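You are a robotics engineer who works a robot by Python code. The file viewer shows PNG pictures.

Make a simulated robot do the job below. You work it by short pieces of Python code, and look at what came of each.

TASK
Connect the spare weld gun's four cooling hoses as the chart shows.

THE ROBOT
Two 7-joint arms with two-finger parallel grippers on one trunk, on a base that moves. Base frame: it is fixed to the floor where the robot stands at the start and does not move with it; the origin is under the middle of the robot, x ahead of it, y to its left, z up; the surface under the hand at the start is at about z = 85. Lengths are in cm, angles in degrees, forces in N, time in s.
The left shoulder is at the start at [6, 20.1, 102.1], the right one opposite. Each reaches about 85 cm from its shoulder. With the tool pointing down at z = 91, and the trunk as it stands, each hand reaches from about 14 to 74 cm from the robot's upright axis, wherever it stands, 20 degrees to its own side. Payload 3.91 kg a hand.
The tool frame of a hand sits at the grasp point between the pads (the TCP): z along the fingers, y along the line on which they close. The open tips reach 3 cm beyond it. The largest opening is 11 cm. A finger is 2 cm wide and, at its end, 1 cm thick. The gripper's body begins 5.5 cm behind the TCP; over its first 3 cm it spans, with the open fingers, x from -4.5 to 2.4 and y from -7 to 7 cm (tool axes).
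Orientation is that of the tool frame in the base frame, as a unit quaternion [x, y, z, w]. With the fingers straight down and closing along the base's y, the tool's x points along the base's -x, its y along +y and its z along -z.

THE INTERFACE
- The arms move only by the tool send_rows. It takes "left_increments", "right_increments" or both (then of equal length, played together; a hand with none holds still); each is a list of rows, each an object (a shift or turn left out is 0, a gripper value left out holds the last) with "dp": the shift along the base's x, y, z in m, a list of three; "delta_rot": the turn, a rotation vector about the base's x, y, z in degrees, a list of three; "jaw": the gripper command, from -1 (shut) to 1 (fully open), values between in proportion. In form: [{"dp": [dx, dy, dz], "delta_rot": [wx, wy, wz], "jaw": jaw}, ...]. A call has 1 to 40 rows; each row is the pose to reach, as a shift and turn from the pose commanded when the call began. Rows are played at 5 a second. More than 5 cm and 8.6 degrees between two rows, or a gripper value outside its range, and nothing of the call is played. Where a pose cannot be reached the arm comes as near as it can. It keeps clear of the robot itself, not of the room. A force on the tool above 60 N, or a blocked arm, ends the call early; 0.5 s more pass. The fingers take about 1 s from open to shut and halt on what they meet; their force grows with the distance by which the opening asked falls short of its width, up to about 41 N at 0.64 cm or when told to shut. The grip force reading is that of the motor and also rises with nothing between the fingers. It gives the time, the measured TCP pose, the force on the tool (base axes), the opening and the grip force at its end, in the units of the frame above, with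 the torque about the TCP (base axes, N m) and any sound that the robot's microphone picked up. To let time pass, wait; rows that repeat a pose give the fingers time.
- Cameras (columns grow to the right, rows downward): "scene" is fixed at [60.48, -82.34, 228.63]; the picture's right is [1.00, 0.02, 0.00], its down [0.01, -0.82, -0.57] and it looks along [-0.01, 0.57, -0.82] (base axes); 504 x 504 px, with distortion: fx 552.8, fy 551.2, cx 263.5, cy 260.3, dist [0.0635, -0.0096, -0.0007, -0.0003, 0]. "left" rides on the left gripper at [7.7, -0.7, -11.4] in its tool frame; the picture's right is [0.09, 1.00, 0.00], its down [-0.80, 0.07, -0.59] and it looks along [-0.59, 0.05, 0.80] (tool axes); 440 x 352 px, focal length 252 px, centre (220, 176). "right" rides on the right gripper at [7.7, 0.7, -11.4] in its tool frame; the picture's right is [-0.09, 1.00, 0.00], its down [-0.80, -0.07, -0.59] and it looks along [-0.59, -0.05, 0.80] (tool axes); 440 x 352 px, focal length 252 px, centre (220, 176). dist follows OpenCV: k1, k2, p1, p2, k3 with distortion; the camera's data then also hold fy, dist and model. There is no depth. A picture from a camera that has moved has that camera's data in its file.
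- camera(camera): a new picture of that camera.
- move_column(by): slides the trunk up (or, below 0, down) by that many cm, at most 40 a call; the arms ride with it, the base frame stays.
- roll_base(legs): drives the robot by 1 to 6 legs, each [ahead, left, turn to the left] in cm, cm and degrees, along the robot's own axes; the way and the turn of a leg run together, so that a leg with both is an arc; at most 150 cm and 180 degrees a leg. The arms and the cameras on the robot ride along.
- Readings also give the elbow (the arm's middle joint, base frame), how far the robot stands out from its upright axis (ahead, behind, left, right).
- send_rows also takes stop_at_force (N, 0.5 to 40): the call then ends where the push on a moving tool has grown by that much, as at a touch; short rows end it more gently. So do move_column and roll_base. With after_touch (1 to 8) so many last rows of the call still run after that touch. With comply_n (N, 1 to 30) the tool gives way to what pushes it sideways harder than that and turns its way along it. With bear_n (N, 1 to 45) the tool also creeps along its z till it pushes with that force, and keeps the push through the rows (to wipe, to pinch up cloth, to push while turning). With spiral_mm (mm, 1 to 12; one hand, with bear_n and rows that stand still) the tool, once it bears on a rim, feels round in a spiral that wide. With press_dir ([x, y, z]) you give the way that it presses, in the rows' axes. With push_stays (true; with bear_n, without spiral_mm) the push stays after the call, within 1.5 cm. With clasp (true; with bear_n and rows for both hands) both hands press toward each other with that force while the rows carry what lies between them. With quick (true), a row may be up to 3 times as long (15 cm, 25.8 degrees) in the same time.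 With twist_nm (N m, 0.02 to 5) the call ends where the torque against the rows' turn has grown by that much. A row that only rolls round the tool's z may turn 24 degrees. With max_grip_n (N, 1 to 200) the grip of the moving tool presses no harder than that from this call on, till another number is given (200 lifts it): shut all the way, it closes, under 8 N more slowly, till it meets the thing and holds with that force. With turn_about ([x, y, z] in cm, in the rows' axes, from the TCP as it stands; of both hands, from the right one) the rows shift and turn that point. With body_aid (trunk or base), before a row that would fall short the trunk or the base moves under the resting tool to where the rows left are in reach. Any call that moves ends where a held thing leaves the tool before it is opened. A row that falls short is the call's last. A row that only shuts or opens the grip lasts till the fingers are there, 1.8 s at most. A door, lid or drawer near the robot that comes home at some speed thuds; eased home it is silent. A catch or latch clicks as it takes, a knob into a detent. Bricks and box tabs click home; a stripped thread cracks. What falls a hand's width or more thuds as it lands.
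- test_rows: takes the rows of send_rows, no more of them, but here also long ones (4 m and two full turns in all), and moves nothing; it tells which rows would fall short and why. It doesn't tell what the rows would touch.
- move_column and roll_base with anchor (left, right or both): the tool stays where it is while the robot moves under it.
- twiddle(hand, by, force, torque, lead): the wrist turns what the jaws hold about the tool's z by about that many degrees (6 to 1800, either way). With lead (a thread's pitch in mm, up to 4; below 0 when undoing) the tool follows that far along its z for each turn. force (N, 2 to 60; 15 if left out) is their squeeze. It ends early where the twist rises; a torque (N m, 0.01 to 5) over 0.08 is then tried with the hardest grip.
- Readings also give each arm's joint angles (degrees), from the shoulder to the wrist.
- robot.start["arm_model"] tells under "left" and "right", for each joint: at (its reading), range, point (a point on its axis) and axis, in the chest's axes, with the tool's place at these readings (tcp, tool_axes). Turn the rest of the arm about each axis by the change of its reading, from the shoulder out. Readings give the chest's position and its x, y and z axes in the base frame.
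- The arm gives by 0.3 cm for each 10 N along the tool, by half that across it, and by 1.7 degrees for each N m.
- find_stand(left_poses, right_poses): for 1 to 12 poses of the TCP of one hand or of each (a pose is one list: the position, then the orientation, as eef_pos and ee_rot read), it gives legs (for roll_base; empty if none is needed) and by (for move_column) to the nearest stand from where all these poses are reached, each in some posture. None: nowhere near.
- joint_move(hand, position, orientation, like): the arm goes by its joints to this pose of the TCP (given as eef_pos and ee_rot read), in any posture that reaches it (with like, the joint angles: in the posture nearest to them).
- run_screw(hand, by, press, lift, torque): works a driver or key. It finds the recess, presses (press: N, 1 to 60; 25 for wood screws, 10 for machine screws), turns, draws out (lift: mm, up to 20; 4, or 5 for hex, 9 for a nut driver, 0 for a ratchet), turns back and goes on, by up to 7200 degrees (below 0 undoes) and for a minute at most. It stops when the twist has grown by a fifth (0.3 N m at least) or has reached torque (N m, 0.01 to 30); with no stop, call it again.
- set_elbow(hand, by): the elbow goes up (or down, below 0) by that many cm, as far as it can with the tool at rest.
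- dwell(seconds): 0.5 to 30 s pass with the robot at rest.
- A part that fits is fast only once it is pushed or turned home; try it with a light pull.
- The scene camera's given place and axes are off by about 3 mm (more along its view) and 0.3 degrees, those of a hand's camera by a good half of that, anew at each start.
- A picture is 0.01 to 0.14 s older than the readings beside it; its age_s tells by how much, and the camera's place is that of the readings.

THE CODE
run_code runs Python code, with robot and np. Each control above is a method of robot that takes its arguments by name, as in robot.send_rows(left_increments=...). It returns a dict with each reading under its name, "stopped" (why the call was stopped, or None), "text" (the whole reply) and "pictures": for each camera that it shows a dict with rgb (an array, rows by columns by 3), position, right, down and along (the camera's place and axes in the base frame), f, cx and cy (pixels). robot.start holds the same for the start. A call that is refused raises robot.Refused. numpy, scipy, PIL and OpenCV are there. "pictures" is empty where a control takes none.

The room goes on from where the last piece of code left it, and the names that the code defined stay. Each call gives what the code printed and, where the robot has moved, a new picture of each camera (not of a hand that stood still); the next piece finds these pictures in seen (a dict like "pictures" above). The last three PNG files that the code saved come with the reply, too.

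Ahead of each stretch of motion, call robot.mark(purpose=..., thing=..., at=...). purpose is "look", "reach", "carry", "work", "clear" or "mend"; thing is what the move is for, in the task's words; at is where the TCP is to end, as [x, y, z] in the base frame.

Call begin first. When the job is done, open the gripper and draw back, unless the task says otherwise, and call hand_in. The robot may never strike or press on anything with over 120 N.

Request:
begin()

```text
The code runs in /workdir/runs/start0.
t: 0.0
left_eef_pos: [35.3, 13.34, 126.09]
left_ee_rot: [0.001, 1.0, 0.0, -0.001]
left_contact_force: [0.2, -0.3, -0.5]
left_wrist_torque: [0.0, -0.02, 0.01]
left_gripper_width: 10.99
left_grasp_force: 0.0
left_joint angles: [-28.7, 9.7, 9.7, 69.1, -18.7, 113.0, 32.9]
left_elbow: [10.71, 28.78, 134.5]
right_eef_pos: [36.33, -25.76, 125.9]
right_ee_rot: [-0.001, 1.0, 0.0, -0.001]
right_contact_force: [0.3, -0.3, -0.4]
right_wrist_torque: [0.0, 0.02, -0.03]
right_gripper_width: 11.0
right_grasp_force: 0.1
right_joint angles: [-9.6, 3.9, 9.5, 67.7, -21.4, 113.8, 11.4]
right_elbow: [8.38, -31.41, 133.94]
trunk travel left (down, up): [-46.5, 12.5]
robot x, y, heading: [-0.1, 0.21, -0.0]
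stands out: [40.9, 28.7, 36.9, 38.4]
chest position: [0.21, 0.03, 102.07]
chest axes: [[1.0, 0.0, -0.0012], [0.0, 1.0, 0.0002], [0.0012, -0.0002, 1.0]]
at 0 s; pictures: scene, right, left
```

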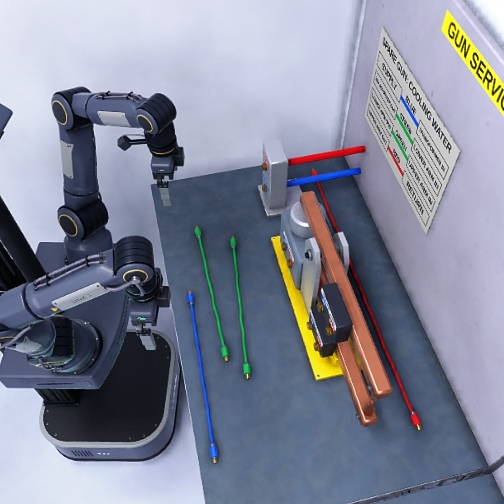

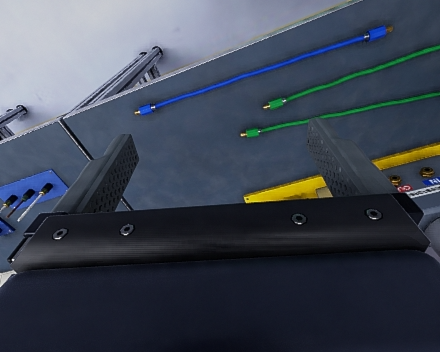

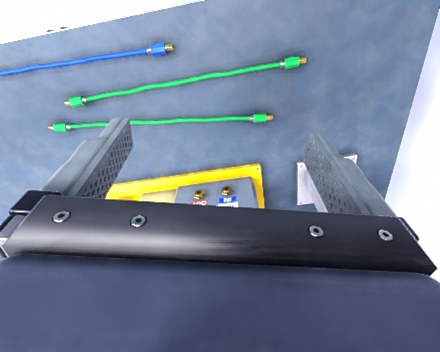

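```python
import os, json
from PIL import Image
print(os.getcwd(), os.listdir('.'))
print(robot.start.keys())
for k,v in robot.start['pictures'].items():
    print(k,{a:(b if a!='rgb' else b.shape) for a,b in v.items()})
print(robot.start['arm_model'])
sc=robot.start['pictures']['scene']['rgb']
Image.fromarray(sc).resize((1512,1512),Image.LANCZOS).save('sc.png')
Image.fromarray(sc[10:250,350:480]).resize((130*6,240*6),Image.LANCZOS).save('chart.png')
```

```text
/workdir/runs/start0 ['now.json', '.link', '.new', '.mark', '.shown', 'printed.txt', 'pics']
dict_keys(['stopped', 'text', 't', 'left_eef_pos', 'left_ee_rot', 'left_contact_force', 'left_wrist_torque', 'left_gripper_width', 'left_grasp_force', 'left_joint angles', 'left_elbow', 'right_eef_pos', 'right_ee_rot', 'right_contact_force', 'right_wrist_torque', 'right_gripper_width', 'right_grasp_force', 'right_joint angles', 'right_elbow', 'trunk travel left (down, up)', 'robot x, y, heading', 'stands out', 'chest position', 'chest axes', 'pictures', 'arm_model'])
scene {'position': array([ 60.48, -82.34, 228.63]), 'right': array([0.9998, 0.0176, 0.    ]), 'down': array([ 0.0145, -0.8214, -0.5702]), 'along': array([-0.01  ,  0.5701, -0.8215]), 'f': 552.8, 'cx': 263.5, 'cy': 260.3, 'fy': 551.2, 'dist': array([ 0.0635, -0.0096, -0.0007, -0.0003,  0.    ]), 'model': 'radial', 'age_s': 0.043, 'rgb': (504, 504, 3)}
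right {'position': array([ 28.78, -25.11, 137.4 ]), 'right': array([8.680e-02, 9.962e-01, 8.000e-04]), 'down': array([ 0.8013, -0.0703,  0.5941]), 'along': array([ 0.592 , -0.051 , -0.8043]), 'f': 251.9, 'cx': 220.0, 'cy': 176.0, 'age_s': 0.042, 'rgb': (352, 440, 3)}
left {'position': array([ 27.64,  12.58, 137.31]), 'right': array([-0.0881,  0.9961,  0.0011]), 'down': array([0.8017, 0.0702, 0.5936]), 'along': array([ 0.5913,  0.0532, -0.8048]), 'f': 251.9, 'cx': 220.0, 'cy': 176.0, 'age_s': 0.04, 'rgb': (352, 440, 3)}
{'left': {'at': [-28.7, 9.75, 9.7, 69.11, -18.75, 112.97, 32.85], 'range': [[-129.0, 129.0], [-84.0, 118.0], [-147.0, 147.0], [2.0, 152.0], [-164.0, 164.0], [-115.0, 115.0], [-172.0, 172.0]], 'point': [[5.9, 14.64, -15.09], [5.88, 20.17, 0.02], [7.37, 22.82, 9.7], [10.86, 29.01, 32.26], [18.58, 24.03, 36.17], [34.98, 13.44, 44.48], [34.99, 13.44, 37.48]], 'axis': [[-0.0011, 0.3431, 0.9393], [0.4805, 0.8239, -0.3004], [-0.1474, -0.2618, -0.9538], [0.6194, 0.7274, -0.2954], [-0.773, 0.4993, -0.3914], [0.5424, 0.8401, 0.0004], [-0.0012, 0.0003, 1.0]], 'slides': [False, False, False, False, False, False, False], 'tcp': [35.0, 13.43, 23.98], 'tool_axes': [[-1.0, -0.0001, -0.0012], [-0.0001, 1.0, -0.0003], [0.0012, -0.0003, -1.0]]}, 'right': {'at': [-9.62, 3.85, 9.54, 67.69, -21.41, 113.81, 11.37], 'range': [[-129.0, 129.0], [-84.0, 118.0], [-147.0, 147.0], [2.0, 152.0], [-164.0, 164.0], [-115.0, 115.0], [-172.0, 172.0]], 'point': [[5.9, -14.6, -15.09], [5.88, -20.12, 0.03], [6.54, -23.48, 9.58], [8.08, -31.32, 31.85], [17.03, -29.52, 35.89], [36.05, -25.69, 44.47], [36.06, -25.69, 37.47]], 'axis': [[0.0011, 0.3427, -0.9395], [-0.1676, 0.9262, 0.3377], [0.0652, -0.3313, 0.9413], [-0.3282, 0.8837, 0.3338], [0.8966, 0.1802, 0.4046], [-0.197, 0.9804, -0.0001], [0.001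, 0.0001, -1.0]], 'slides': [False, False, False, False, False, False, False], 'tcp': [36.07, -25.69, 23.97], 'tool_axes': [[-1.0, 0.0001, -0.001], [0.0001, 1.0, 0.0001], [0.001, 0.0001, -1.0]]}}
at 0 s; pictures: sc.png, chart.png
```

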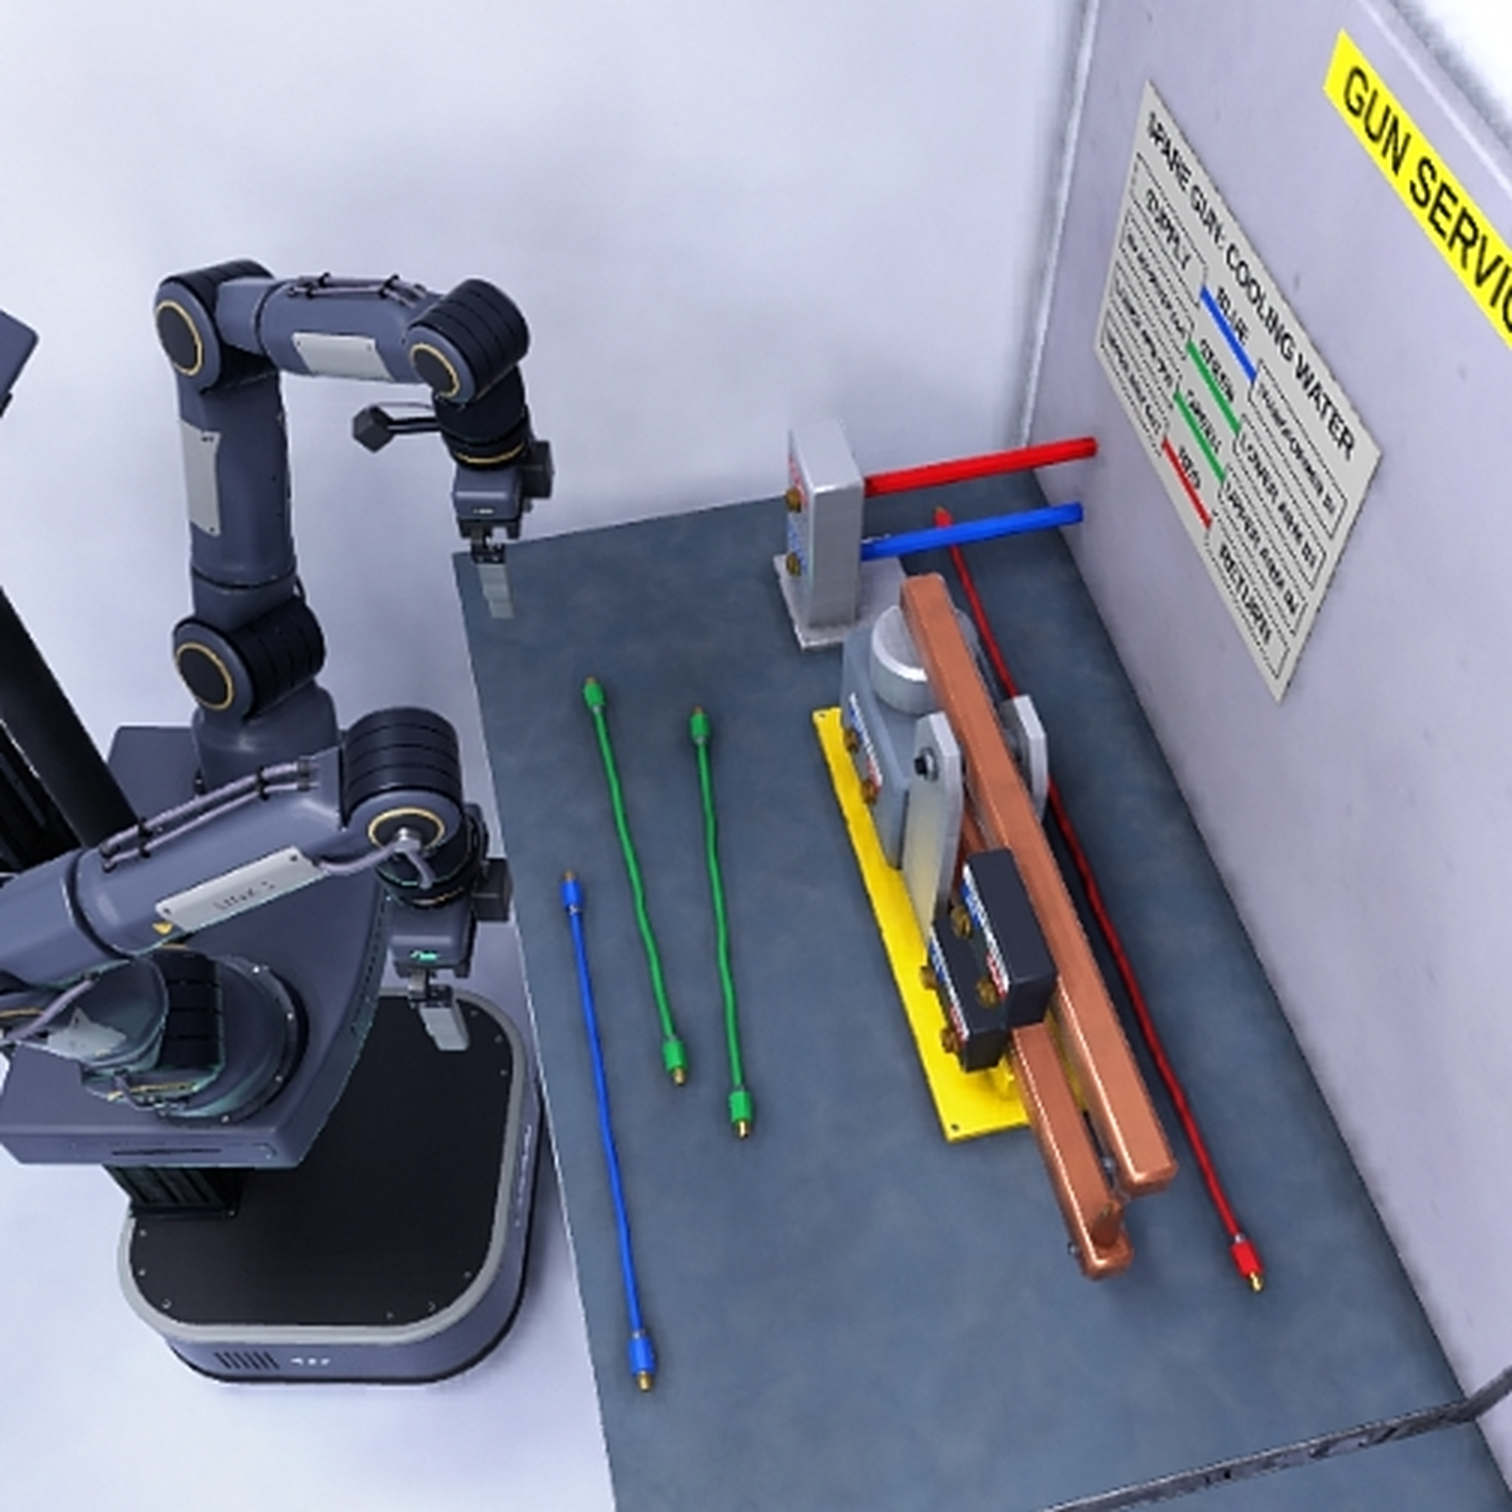

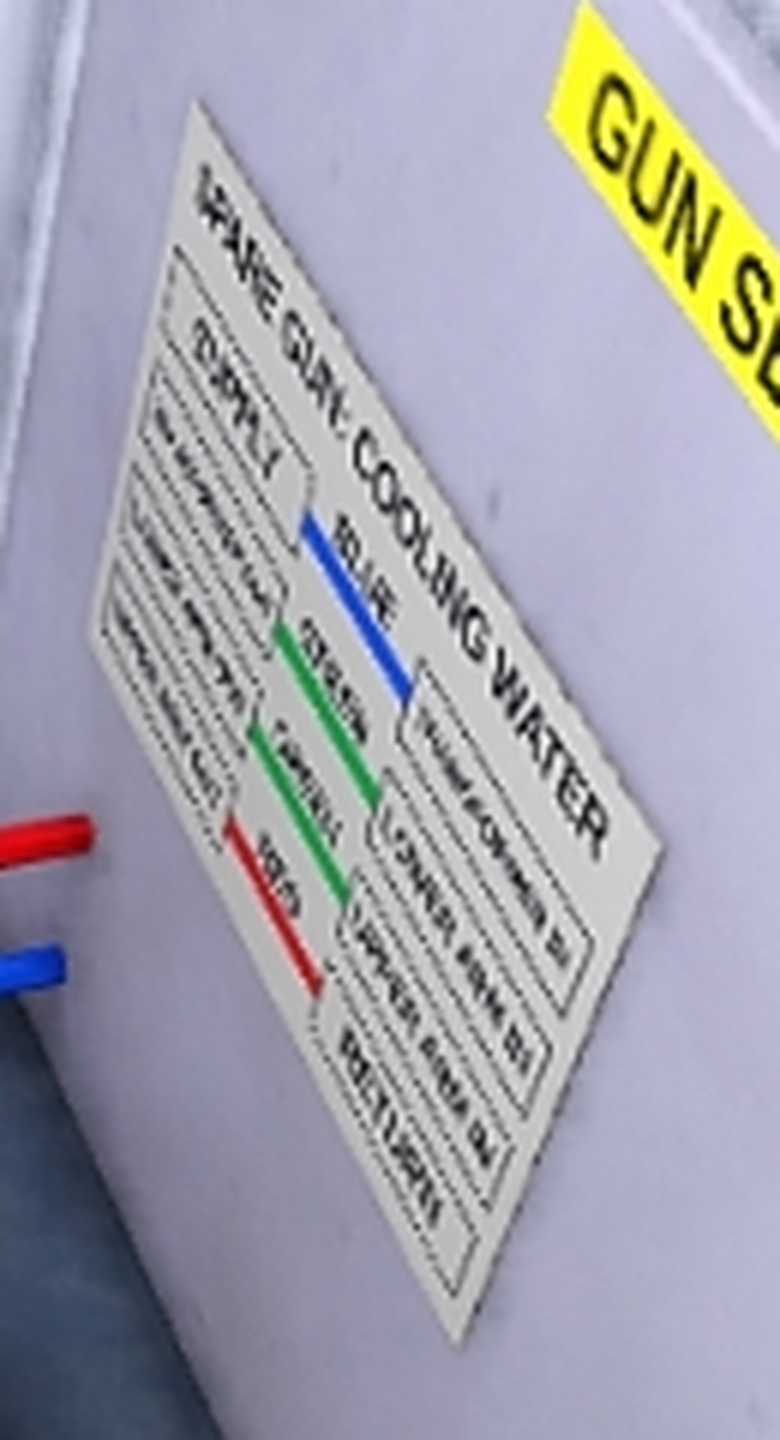

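```python
import cv2
from scipy.spatial.transform import Rotation as Rot
np.set_printoptions(precision=2,suppress=True,linewidth=160)
def Kd(c):
    K=np.array([[c['f'],0,c['cx']],[0,c.get('fy',c['f']),c['cy']],[0,0,1.]])
    return K,np.array(c.get('dist',np.zeros(5)),float)
def ray(c,u,v):
    K,d=Kd(c)
    p=cv2.undistortPoints(np.array([[[u,v]]],float),K,d)[0,0]
    r=p[0]*np.array(c['right'])+p[1]*np.array(c['down'])+np.array(c['along'])
    return np.array(c['position'],float),r/np.linalg.norm(r)
def onz(c,u,v,z):
    o,r=ray(c,u,v); return o+r*(z-o[2])/r[2]
def onplane(c,u,v,p0,n):
    o,r=ray(c,u,v); return o+r*np.dot(np.array(p0)-o,n)/np.dot(r,n)
def proj(c,P):
    K,d=Kd(c)
    P=np.atleast_2d(np.array(P,float))-np.array(c['position'])
    Q=P@np.array([c['right'],c['down'],c['along']]).T
    return cv2.projectPoints(Q.reshape(-1,1,3),np.zeros(3),np.zeros(3),K,d)[0].reshape(-1,2)
def tri(obs):
    A=np.zeros((3,3));b=np.zeros(3)
    rs=[ray(*o) for o in obs]
    for o,r in rs:
        M=np.eye(3)-np.outer(r,r);A+=M;b+=M@o
    P=np.linalg.solve(A,b)
    return P,[float(np.linalg.norm(np.cross(P-o,r))) for o,r in rs]
from PIL import ImageDraw
def crop(c,x0,y0,x1,y1,s,name,grid=10,pts=None,gamma=1.0):
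    rgb=c['rgb'] if isinstance(c,dict) else c
    a=np.asarray(rgb)[y0:y1,x0:x1]
    if gamma!=1: a=(255*(a/255.)**gamma)
    im=Image.fromarray(np.clip(a,0,255).astype(np.uint8)).resize((a.shape[1]*s,a.shape[0]*s),Image.BICUBIC)
    d=ImageDraw.Draw(im)
    if grid:
        for x in range((x0//grid+1)*grid,x1,grid):
            X=(x-x0+.5)*s; d.line([(X,0),(X,8)],fill='yellow'); d.text((X+2,8),str(x),fill='yellow')
        for y in range((y0//grid+1)*grid,y1,grid):
            Y=(y-y0+.5)*s; d.line([(0,Y),(8,Y)],fill='yellow'); d.text((10,Y-5),str(y),fill='yellow')
    if pts is not None:
        for p in pts:
            X=(p[0]-x0+.5)*s;Y=(p[1]-y0+.5)*s
            d.line([(X-6,Y),(X+6,Y)],fill='magenta');d.line([(X,Y-6),(X,Y+6)],fill='magenta')
    im.save(name)
S0=robot.start['pictures']['scene'];L0=robot.start['pictures']['left'];R0=robot.start['pictures']['right']
ims=[robot.camera(camera='scene')['pictures']['scene']['rgb'].astype(float) for i in range(6)]
avg=np.mean(ims,0); print(np.std(ims,0).mean())
S0a=dict(S0);S0a['rgb']=avg.astype(np.uint8)
src=np.float32([[196,100],[665,850],[458,1346],[90,635]])/6+[350-.5,10-.5]
H=cv2.getPerspectiveTransform(np.float32(src),np.float32([[20,20],[1220,20],[1220,720],[20,720]]))
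Image.fromarray(cv2.warpPerspective(avg.astype(np.uint8),H,(1240,740),flags=cv2.INTER_LANCZOS4)).save('chart.png')
crop(S0a,245,125,405,440,5,'gun.png')
crop(L0,0,20,440,220,4,'l.png',grid=20)
```

```text
0.6611867870225535
at 0 s; pictures: chart.png, gun.png, l.png
```

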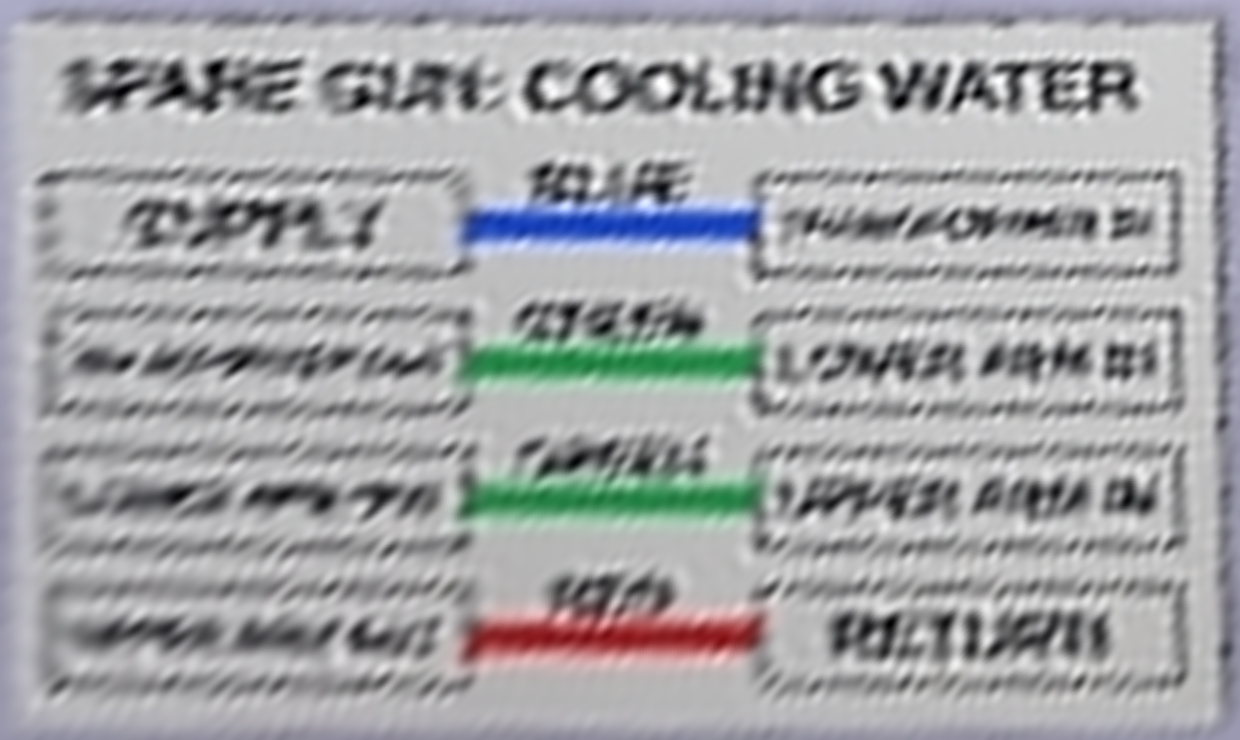

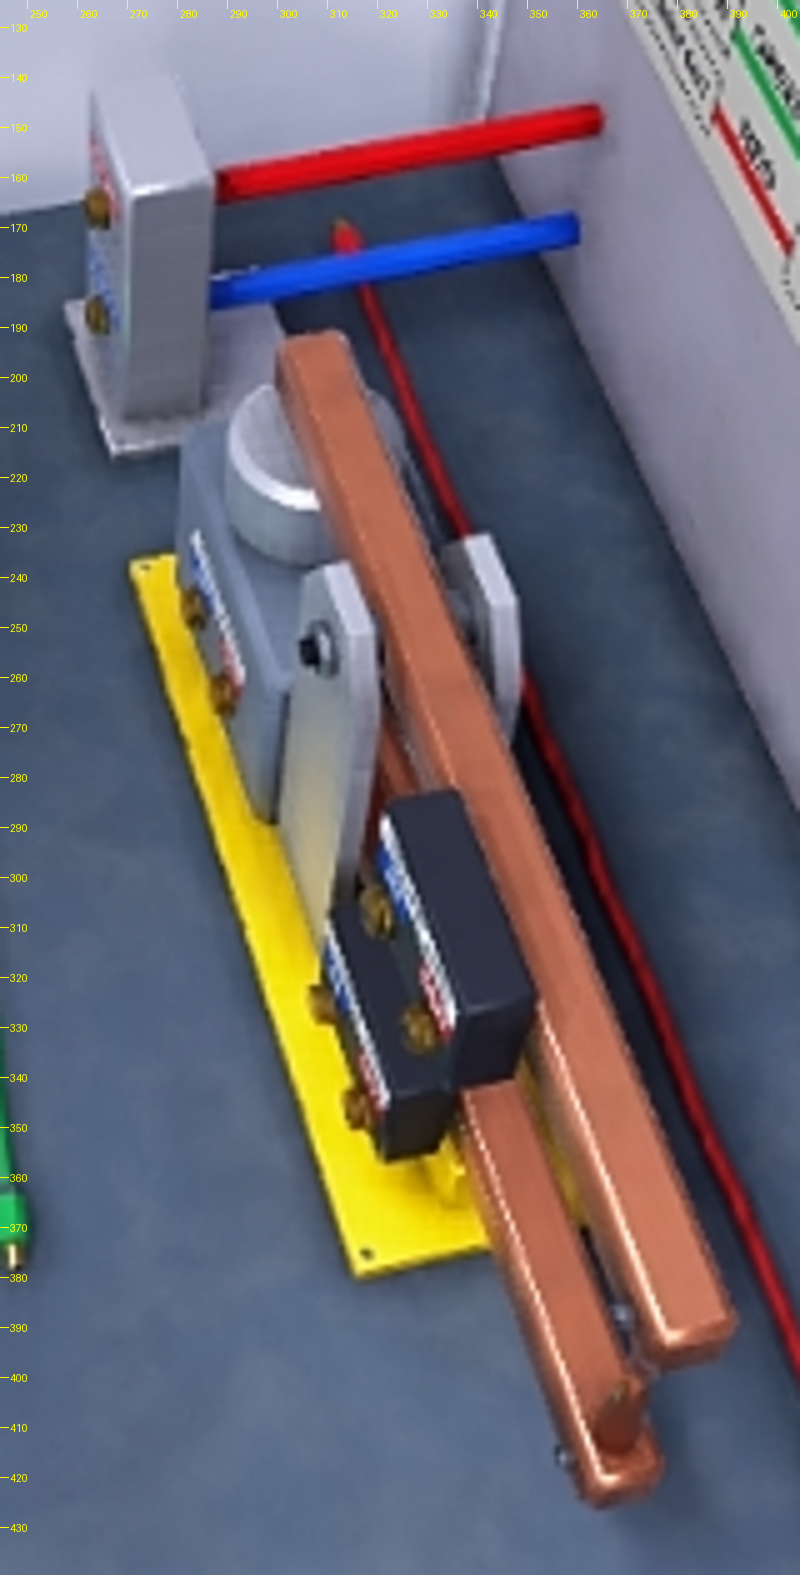

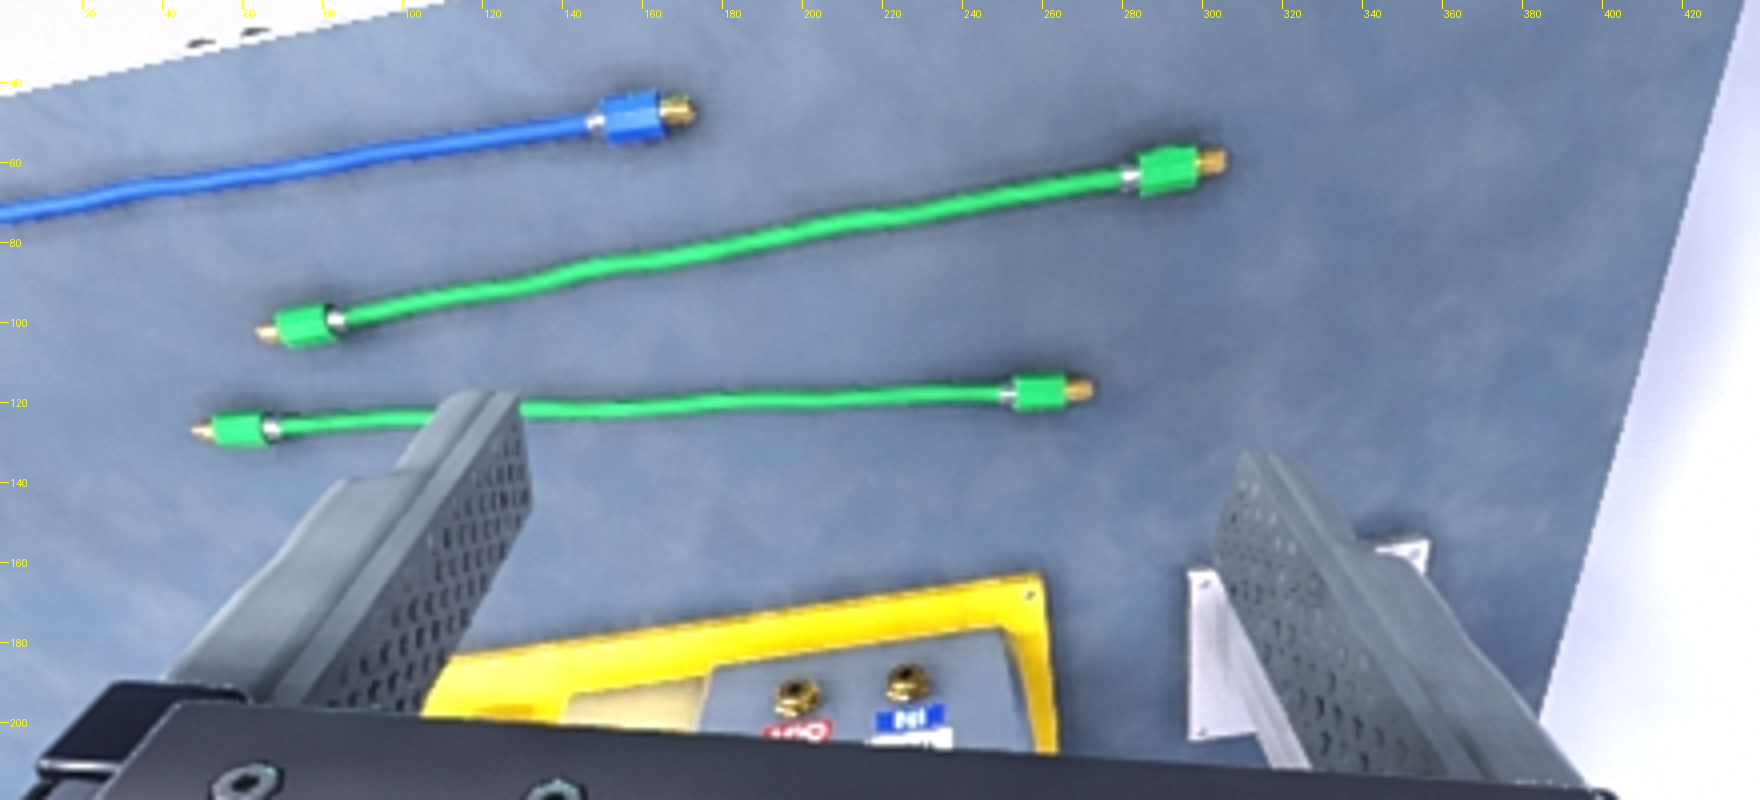

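```python
crop(S0a,180,215,260,320,10,'a.png')
crop(S0a,195,335,265,475,10,'b.png')
crop(R0,100,0,440,210,5,'r.png',grid=20)
```

```text
at 0 s; pictures: a.png, b.png, r.png
```

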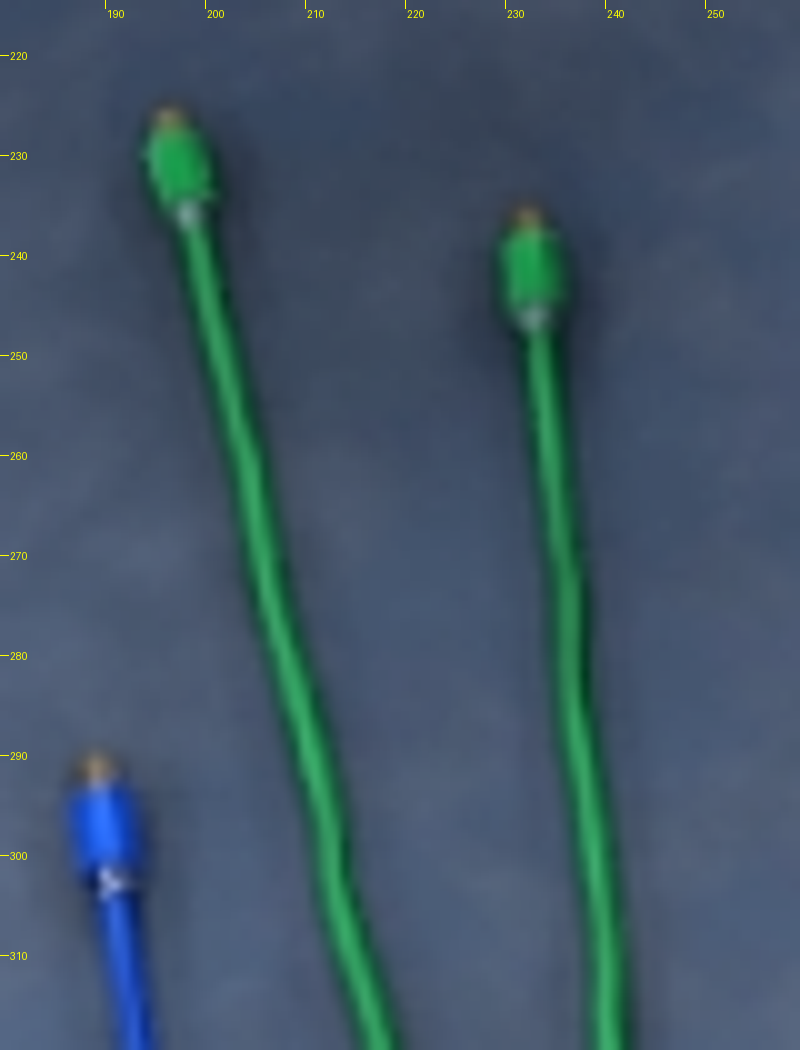

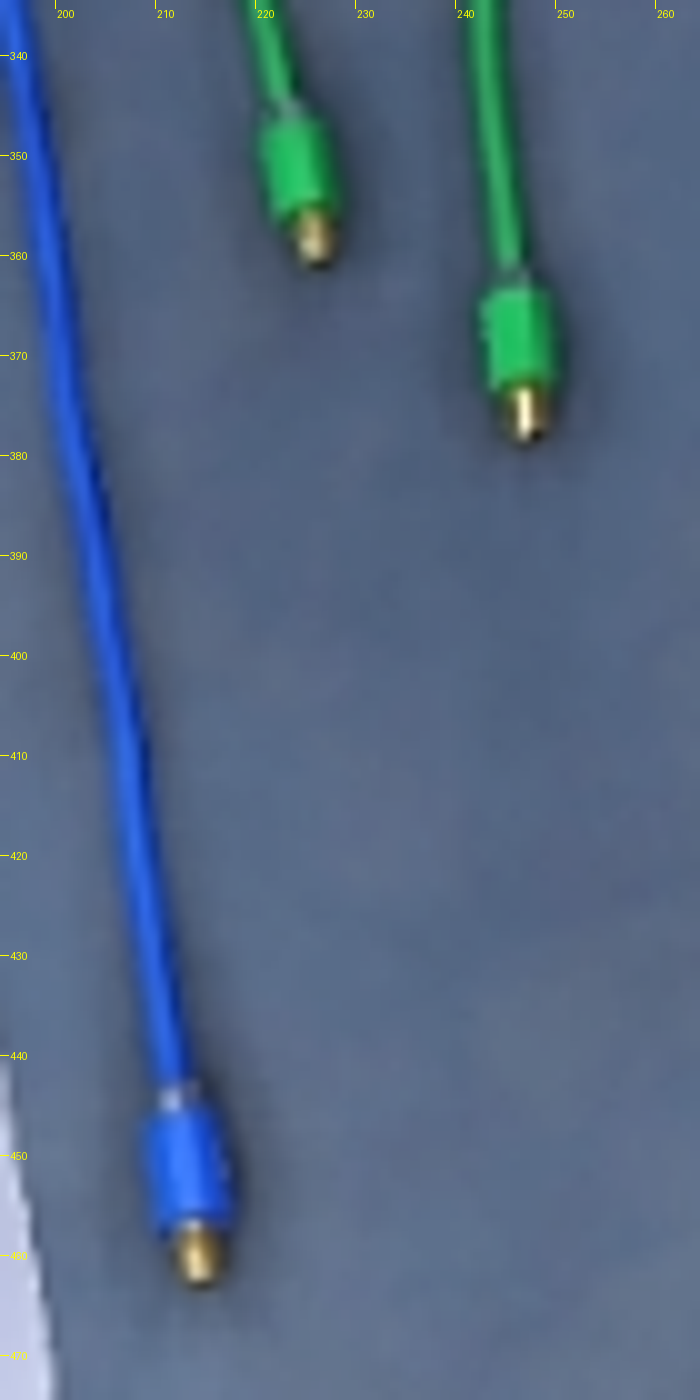

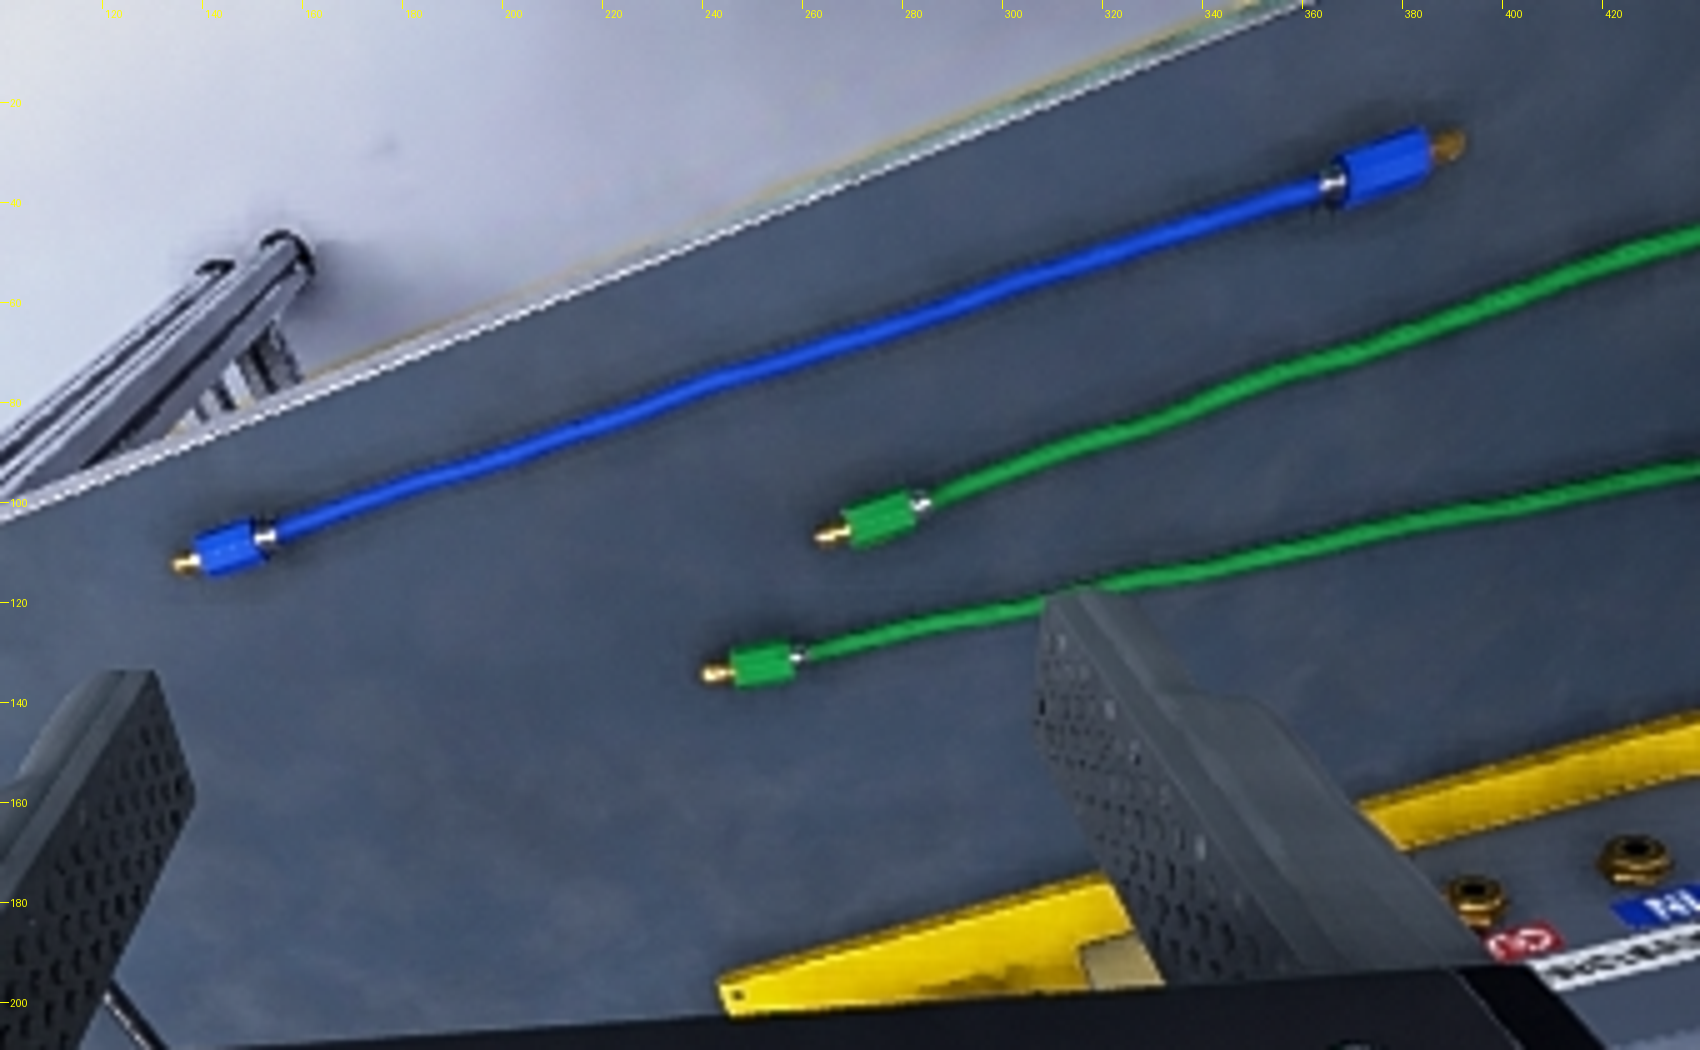

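```python
def T(name,*obs):
    P,e=tri(obs); print(name,P,np.round(e,2)); return P
def lp(X,Y): return (L0,X/4-.5,20+Y/4-.5)
def rp(X,Y): return (R0,100+X/5-.5,Y/5-.5)
def gp(X,Y): return (S0,245+X/5-.5,125+Y/5-.5)
bL=T('blue L',(S0,189.6,297.2),lp(632,116),rp(1385,168))
bR=T('blue R',(S0,213.3,451),rp(228,548))
g1L=T('g1 L',(S0,197.3,231),lp(1168,170))
g1R=T('g1 R',(S0,224.4,351.3),lp(303,326),rp(880,520))
g2L=T('g2 L',(S0,232.5,241.5),lp(1040,393))
g2R=T('g2 R',(S0,246.3,368.3),lp(238,430),rp(763,665))
T('blueL tip',lp(695,108),rp(1465,142))
T('blueL ferrule',lp(595,123),rp(1333,184))
T('g1R tip',lp(256,332),rp(815,540));T('g1R f',lp(337,320),rp(922,501))
T('TIN',gp(188,606),lp(907,675),rp(1636,853))
T('TOUT',gp(220,692),lp(797,689),rp(1473,889))
T('plate corner',gp(146,567),lp(1030,595))
T('plate corner2',gp(366,1253),rp(738,995))
T('man corner',gp(118,448),lp(1205,583))
T('man corner',gp(72,308),lp(1420,550))
for n,p in dict(redL=gp(346,238),redR=(S0,414.5,418.5),redRtip=(S0,419,430),redLtip=gp(338,218),wall1=(S0,342,156),wall2=(S0,489,474),edge1=(S0,151,184),edge2=(S0,204,503)).items(): print(n,onz(*p,86 if 'red' in n else 85))
```

```text
blue L [37.12  2.04 86.88] [0.2  0.07 0.25]
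blue R [ 47.28 -42.4   86.87] [0.07 0.07]
g1 L [37.16 26.77 87.4 ] [0.07 0.07]
g1 R [ 48.42 -15.24  86.83] [0.06 0.07 0.12]
g2 L [48.66 22.97 87.04] [0.11 0.11]
g2 R [ 54.67 -20.19  86.79] [0.02 0.05 0.04]
blueL tip [36.74  4.83 86.05] [0.07 0.07]
blueL ferrule [37.65  0.32 86.46] [0.03 0.03]
g1R tip [ 49.19 -17.93  86.41] [0.11 0.11]
g1R f [ 48.02 -13.57  86.46] [0.02 0.02]
TIN [64.33 17.45 92.28] [0.32 0.23 0.14]
TOUT [66.15 11.22 91.98] [0.41 0.26 0.16]
plate corner [61.8  24.83 86.73] [0.15 0.15]
plate corner2 [ 74.19 -21.75  86.71] [0.01 0.01]
man corner [59.98 35.15 86.48] [0.07 0.07]
man corner [56.6  47.31 86.58] [0.08 0.08]
redL [75.76 54.89 86.  ]
redR [ 98.88 -32.88  86.  ]
redRtip [ 99.59 -35.84  86.  ]
redLtip [75.26 56.82 86.  ]
wall1 [86.38 63.98 85.  ]
wall2 [115.28 -45.83  85.  ]
edge1 [18.99 49.08 85.  ]
edge2 [ 45.71 -54.05  85.  ]
at 0 s; pictures: none, as the robot has not moved
```

```python
PHI=np.radians(14.7)
A=np.array([np.cos(PHI),np.sin(PHI),0]);B=np.array([-np.sin(PHI),np.cos(PHI),0]);Z=np.array([0,0,1.])
M=np.array([A,B,Z])
def ab(P): return M@np.array(P,float)
def W(a,b,z): return M.T@np.array([a,b,z],float)
for n,P in dict(bL=bL,bR=bR,g1L=g1L,g1R=g1R,g2L=g2L,g2R=g2R).items(): print(n,ab(P))
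for n,P in dict(TIN=[64.33,17.45,92.28],TOUT=[66.15,11.22,91.98],pc1=[61.8,24.83,86.73],pc2=[74.19,-21.75,86.71],m1=[59.98,35.15,86.48],m2=[56.6,47.31,86.58],w1=[86.38,63.98,85],w2=[115.28,-45.83,85],e1=[18.99,49.08,85],e2=[45.71,-54.05,85]).items(): print(n,ab(P))
for n,p in dict(LIN=gp(316,1002),LOUT=gp(352,1110),UIN=gp(372,910),UOUT=gp(414,1030),SUP=gp(92,314),RET=gp(92,208)).items():
    print(n,[ab(onplane(*p,W(a,0,0),A)) for a in (66,67,68,69)])
for n,p in dict(utipfront=gp(668,1340),utipback=gp(735,1322),urear=gp(280,340),urearb=gp(345,335),ltip=gp(590,1490),ltipb=gp(660,1470)).items():
    print(n,[ab(onz(*p,z)) for z in (96,100,104,108,112)])
crop(S0a,0,220,200,480,6,'a.png',grid=20,gamma=.6)
```

```text
bL [36.43 -7.45 86.88]
bR [ 34.97 -53.01  86.87]
g1L [42.74 16.47 87.4 ]
g1R [ 42.97 -27.03  86.83]
g2L [52.9   9.87 87.04]
g2R [ 47.75 -33.4   86.79]
TIN [66.65  0.55 92.28]
TOUT [66.83 -5.93 91.98]
pc1 [66.08  8.34 86.73]
pc2 [ 66.24 -39.86  86.71]
m1 [66.94 18.78 86.48]
m2 [66.75 31.4  86.58]
w1 [99.79 39.97 85.  ]
w2 [ 99.88 -73.58  85.  ]
e1 [30.82 42.65 85.  ]
e2 [ 30.5  -63.88  85.  ]
LIN [array([ 66.  , -28.94,  95.77]), array([ 67.  , -26.61,  91.09]), array([ 68.  , -24.29,  86.41]), array([ 69.  , -21.96,  81.73])]
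LOUT [array([ 66.  , -35.62,  95.93]), array([ 67.  , -33.53,  91.25]), array([ 68.  , -31.44,  86.58]), array([ 69.  , -29.35,  81.91])]
UIN [array([ 66.  , -34.07, 114.36]), array([ 67.  , -31.93, 110.34]), array([ 68.  , -29.78, 106.31]), array([ 69.  , -27.63, 102.29])]
UOUT [array([ 66.  , -40.66, 114.4 ]), array([ 67.  , -38.75, 110.38]), array([ 68.  , -36.84, 106.35]), array([ 69.  , -34.92, 102.33])]
SUP [array([66.  , 22.35, 95.94]), array([67.  , 26.48, 91.27]), array([68.  , 30.61, 86.6 ]), array([69.  , 34.75, 81.92])]
RET [array([ 66.  ,  22.31, 105.56]), array([ 67.  ,  26.44, 101.23]), array([68.  , 30.57, 96.89]), array([69.  , 34.7 , 92.56])]
utipfront [array([ 77.62, -51.39,  96.  ]), array([ 76.42, -52.7 , 100.  ]), array([ 75.21, -54.02, 104.  ]), array([ 74.  , -55.33, 108.  ]), array([ 72.8 , -56.65, 112.  ])]
utipback [array([ 81.2 , -51.28,  96.  ]), array([ 79.89, -52.59, 100.  ]), array([ 78.57, -53.91, 104.  ]), array([ 77.26, -55.23, 108.  ]), array([ 75.94, -56.55, 112.  ])]
urear [array([77.11, 17.29, 96.  ]), array([ 75.92,  13.91, 100.  ]), array([ 74.73,  10.52, 104.  ]), array([ 73.53,   7.13, 108.  ]), array([ 72.34,   3.75, 112.  ])]
urearb [array([81.25, 16.71, 96.  ]), array([ 79.94,  13.34, 100.  ]), array([ 78.62,   9.98, 104.  ]), array([ 77.3 ,   6.61, 108.  ]), array([ 75.99,   3.24, 112.  ])]
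ltip [array([ 71.29, -57.61,  96.  ]), array([ 70.28, -58.74, 100.  ]), array([ 69.26, -59.87, 104.  ]), array([ 68.25, -61.  , 108.  ]), array([ 67.23, -62.12, 112.  ])]
ltipb [array([ 74.91, -57.47,  96.  ]), array([ 73.79, -58.6 , 100.  ]), array([ 72.66, -59.73, 104.  ]), array([ 71.54, -60.87, 108.  ]), array([ 70.41, -62.  , 112.  ])]
at 0 s; pictures: a.png
```

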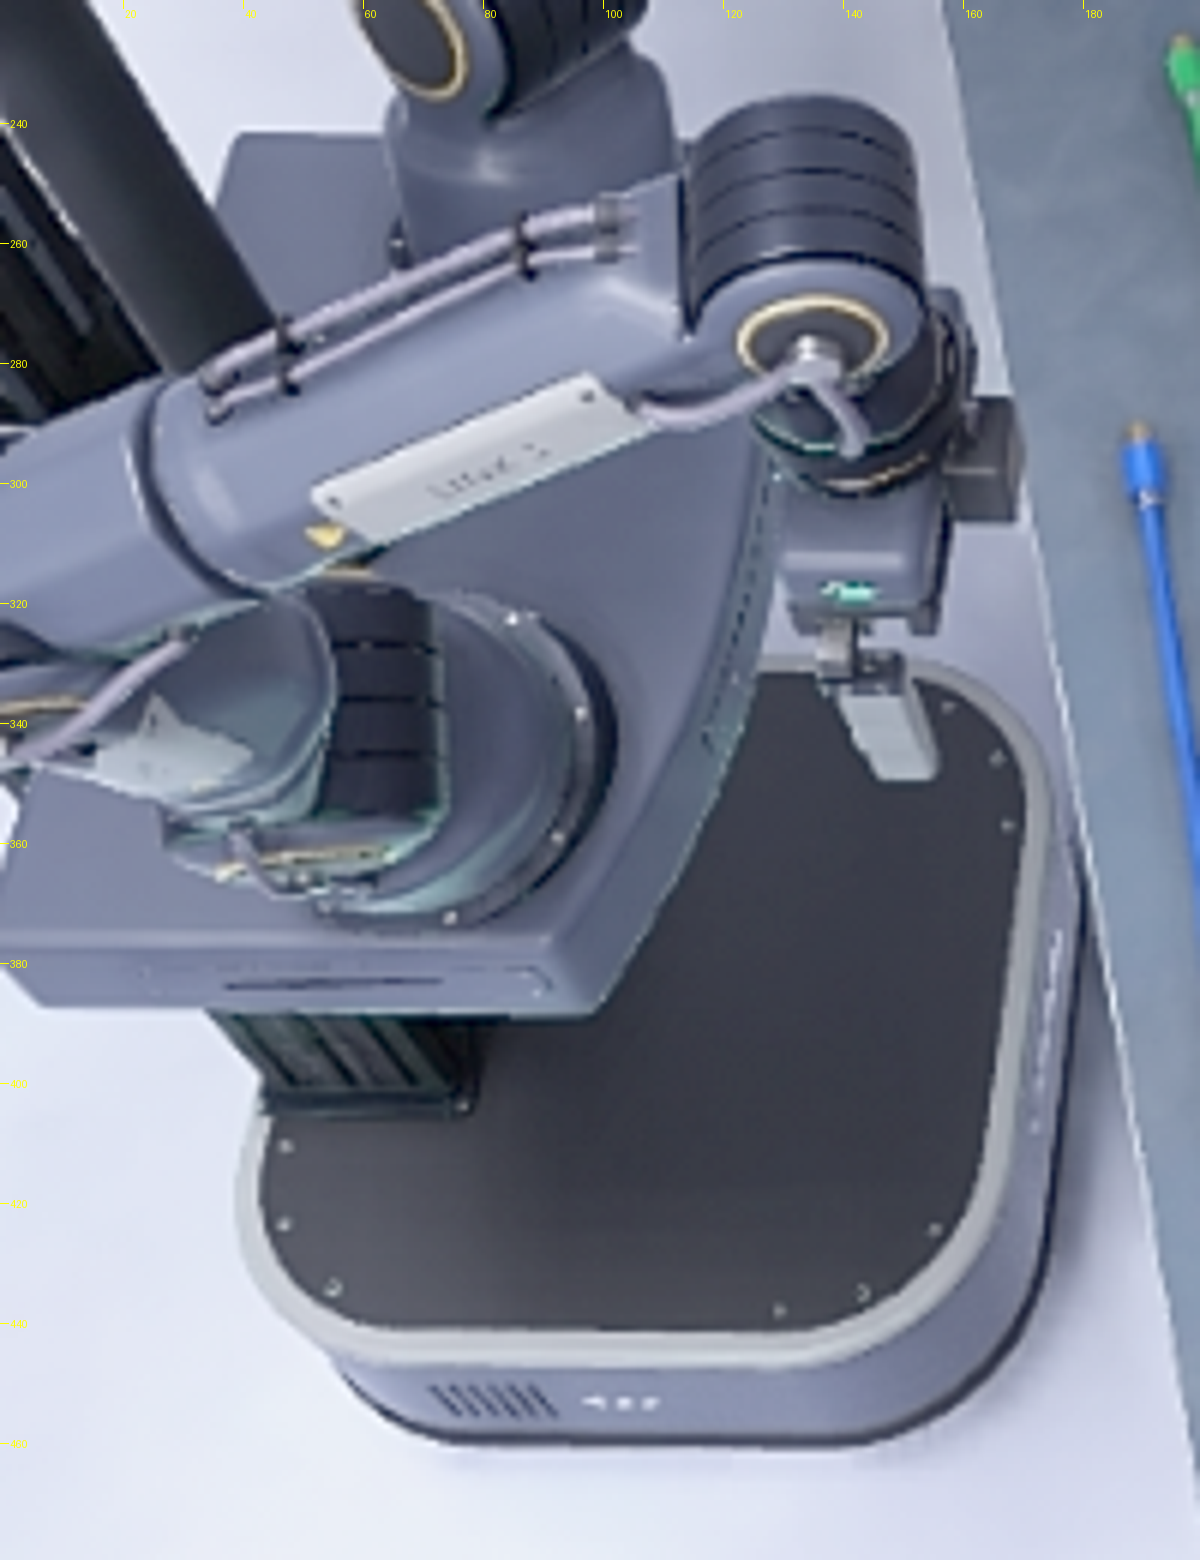

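```python
from scipy.spatial.transform import Slerp, RotationSpline
from scipy.interpolate import PchipInterpolator, CubicSpline
ST={'r':robot.start}
def upd(r):
    ST['r']=r; return r
def pose(h):
    r=ST['r']; return np.array(r[h+'_eef_pos'],float),Rot.from_quat(r[h+'_ee_rot'])
def dirv(yaw):  # yaw in degrees from bench a axis
    return np.cos(np.radians(yaw))*A+np.sin(np.radians(yaw))*B
def ori(yaw,th=30):
    d=dirv(yaw);t=np.radians(th)
    z=np.sin(t)*d-np.cos(t)*Z;x=-np.cos(t)*d-np.sin(t)*Z
    return Rot.from_matrix(np.array([x,np.cross(z,x),z]).T)
def gp_pose(a,b,z,yaw,th=30):
    # TCP pose for plug centre at a,b,z
    R=ori(yaw,th); off=ori(0,30).inv().apply(1.2*A-2.3*Z)
    return W(a,b,z)-R.apply(off),R
def PL(p): return list(map(float,p[0]))+list(map(float,p[1].as_quat()))
def jw(w): return float(np.clip(w/5.5-1,-1,1))
JAW={'left':1.0,'right':1.0}
def dense(h,wps,start=None):
    p0,R0_=start or pose(h)
    Ps=[p0]+[np.array(w[0],float) for w in wps];Rs=[R0_]+[w[1] for w in wps]
    L=[0]
    for i in range(1,len(Ps)):
        L.append(L[-1]+max(np.linalg.norm(Ps[i]-Ps[i-1])/4.5,np.degrees((Rs[i]*Rs[i-1].inv()).magnitude())/8.0,1e-3))
    return np.array(L),np.array(Ps),Rs
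def mkrows(paths,speed=0.8,jaw=None,hold=0,nmin=3):
    # paths: {hand:[(pos,rot),...]} same count of waypoints for both hands; jaw:{hand:width or (width,f0,f1)}
    D={h:dense(h,w) for h,w in paths.items()}
    seg=np.max([np.diff(d[0]) for d in D.values()],0);L=np.r_[0,np.cumsum(seg)]
    n=max(nmin,int(np.ceil(L[-1]/speed*1.2))+1)
    while True:
        t=np.arange(1,n+1)/n
        e=min(0.5,2.5/n) ; vm=1/(1-e)
        s=np.where(t<e,vm*t*t/(2*e),np.where(t>1-e,1-vm*(1-t)**2/(2*e),vm*(t-e/2)))*L[-1]
        s=np.clip(s,0,L[-1]);out={};ok=True
        for h,(l,Ps,Rs) in D.items():
            P=PchipInterpolator(L,Ps)(s) if len(L)>2 else Ps[0]+np.outer(s/L[-1],Ps[1]-Ps[0])
            R=Slerp(L,Rot.concatenate(Rs))(s)
            PP=np.vstack([Ps[0],P]);RR=Rot.concatenate([Rs[0],R])
            if np.linalg.norm(np.diff(PP,axis=0),axis=1).max()>4.9 or np.degrees((RR[1:]*RR[:-1].inv()).magnitude()).max()>8.4: ok=False
            rows=[]
            for i in range(n):
                row={'dp':((P[i]-Ps[0])/100).tolist(),'delta_rot':(R[i]*Rs[0].inv()).as_rotvec(degrees=True).tolist()}
                if jaw and h in jaw:
                    w=jaw[h]; w,f0,f1=w if isinstance(w,tuple) else (w,0,.7)
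                    k=np.clip((t[i]-f0)/(f1-f0),0,1)
                    if k>0: row['jaw']=float(JAW[h]+(jw(w)-JAW[h])*k)
                rows.append(row)
            out[h+'_increments']=rows+[dict(rows[-1]) for _ in range(hold)]
        if ok: return out
        n+=1
def show(r):
    s='t %.1f stopped=%s'%(r['t'],r['stopped'])
    for h in('left','right'):
        p=np.array(r[h+'_eef_pos']);R=Rot.from_quat(r[h+'_ee_rot']);z=M@R.apply([0,0,1]);y=M@R.apply([0,1,0])
        s+='\n %s abz %s yaw %.1f tilt %.1f roll %.1f F %s T %s w %.2f g %.0f q %s'%(h,ab(p),np.degrees(np.arctan2(-y[0],y[1])),np.degrees(np.arccos(-z[2])),np.degrees(np.arcsin(y[2])),ab(r[h+'_contact_force']),ab(r[h+'_wrist_torque']),r[h+'_gripper_width'],r[h+'_grasp_force'],np.round(r[h+'_joint angles']).astype(int).tolist())
    x,y,hd=r['robot x, y, heading'];s+='\n base %s hd %.1f chest z %.1f'%(ab([x,y,0])[:2],hd,r['chest position'][2])
    print(s)
    known=('t:','left_','right_','trunk travel','robot x','stands out','chest ')
    ex=[l for l in r['text'].split('\n') if l.strip() and not l.startswith(known)]
    if ex: print(' >>',' | '.join(ex))
def send(rows,**kw):
    r=upd(robot.send_rows(**rows,**kw))
    for k,v in rows.items():
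        js=[x['jaw'] for x in v if 'jaw' in x]
        if js: JAW[k.split('_')[0]]=js[-1]
    show(r); return r
def go(paths,speed=0.8,jaw=None,hold=0,nmin=3,**kw):
    return send(mkrows(paths,speed,jaw,hold,nmin),**kw)
def test(paths,**k):
    r=robot.test_rows(**mkrows(paths,**k)); print(r['text'][:900])
Lp=[gp_pose(52.9,9.9,86.4,90),gp_pose(42.7,16.5,86.4,90),gp_pose(65.4,-5.9,92,0),gp_pose(67.2,-27.5,104,0),gp_pose(36.4,-7.4,86.4,90)]
Rp=[gp_pose(47.8,-33.4,86.4,-95),gp_pose(43,-27,86.4,-90),gp_pose(65.4,-27,92,0),gp_pose(65.4,-34,92,0),gp_pose(35,-53,86.4,-90)]
print(robot.find_stand(left_poses=[PL(p) for p in Lp],right_poses=[PL(p) for p in Rp])['text'])
for n,(t,f) in dict(g2L=(lp(1093,389),lp(1007,395)),g2R=(rp(700,674),rp(798,657)),g1L=(lp(1227,160),lp(1130,178)),g1R=(rp(815,540),rp(922,501)),bL=(lp(695,108),lp(595,123)),bR=(rp(172,565),rp(266,537))).items():
    t=ab(onz(*t,86.4));f=ab(onz(*f,86.4));print(n,t,f,np.degrees(np.arctan2(*(t-f)[1::-1])),np.linalg.norm(t-f))
```

```text
legs: [[7.5, -15.0, 0.0]]
by: 10.0
g2L [53.33 12.69 86.4 ] [52.89  8.12 86.4 ] 84.59086773486783 4.590109849222446
g2R [ 47.48 -36.21  86.4 ] [ 48.15 -31.86  86.4 ] -98.73006575393181 4.399910661353729
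g1L [42.95 19.39 86.4 ] [42.98 14.89 86.4 ] 90.44075769843158 4.497763711006778
g1R [ 43.15 -29.84  86.4 ] [ 43.01 -25.3   86.4 ] -88.28279348474916 4.550559292537238
bL [36.65 -4.56 86.4 ] [36.48 -9.25 86.4 ] 87.93113791799797 4.695666778159023
bR [ 35.02 -55.8   86.4 ] [ 35.28 -51.45  86.4 ] -93.3305443491584 4.358613448720405
at 0 s; pictures: scene
```

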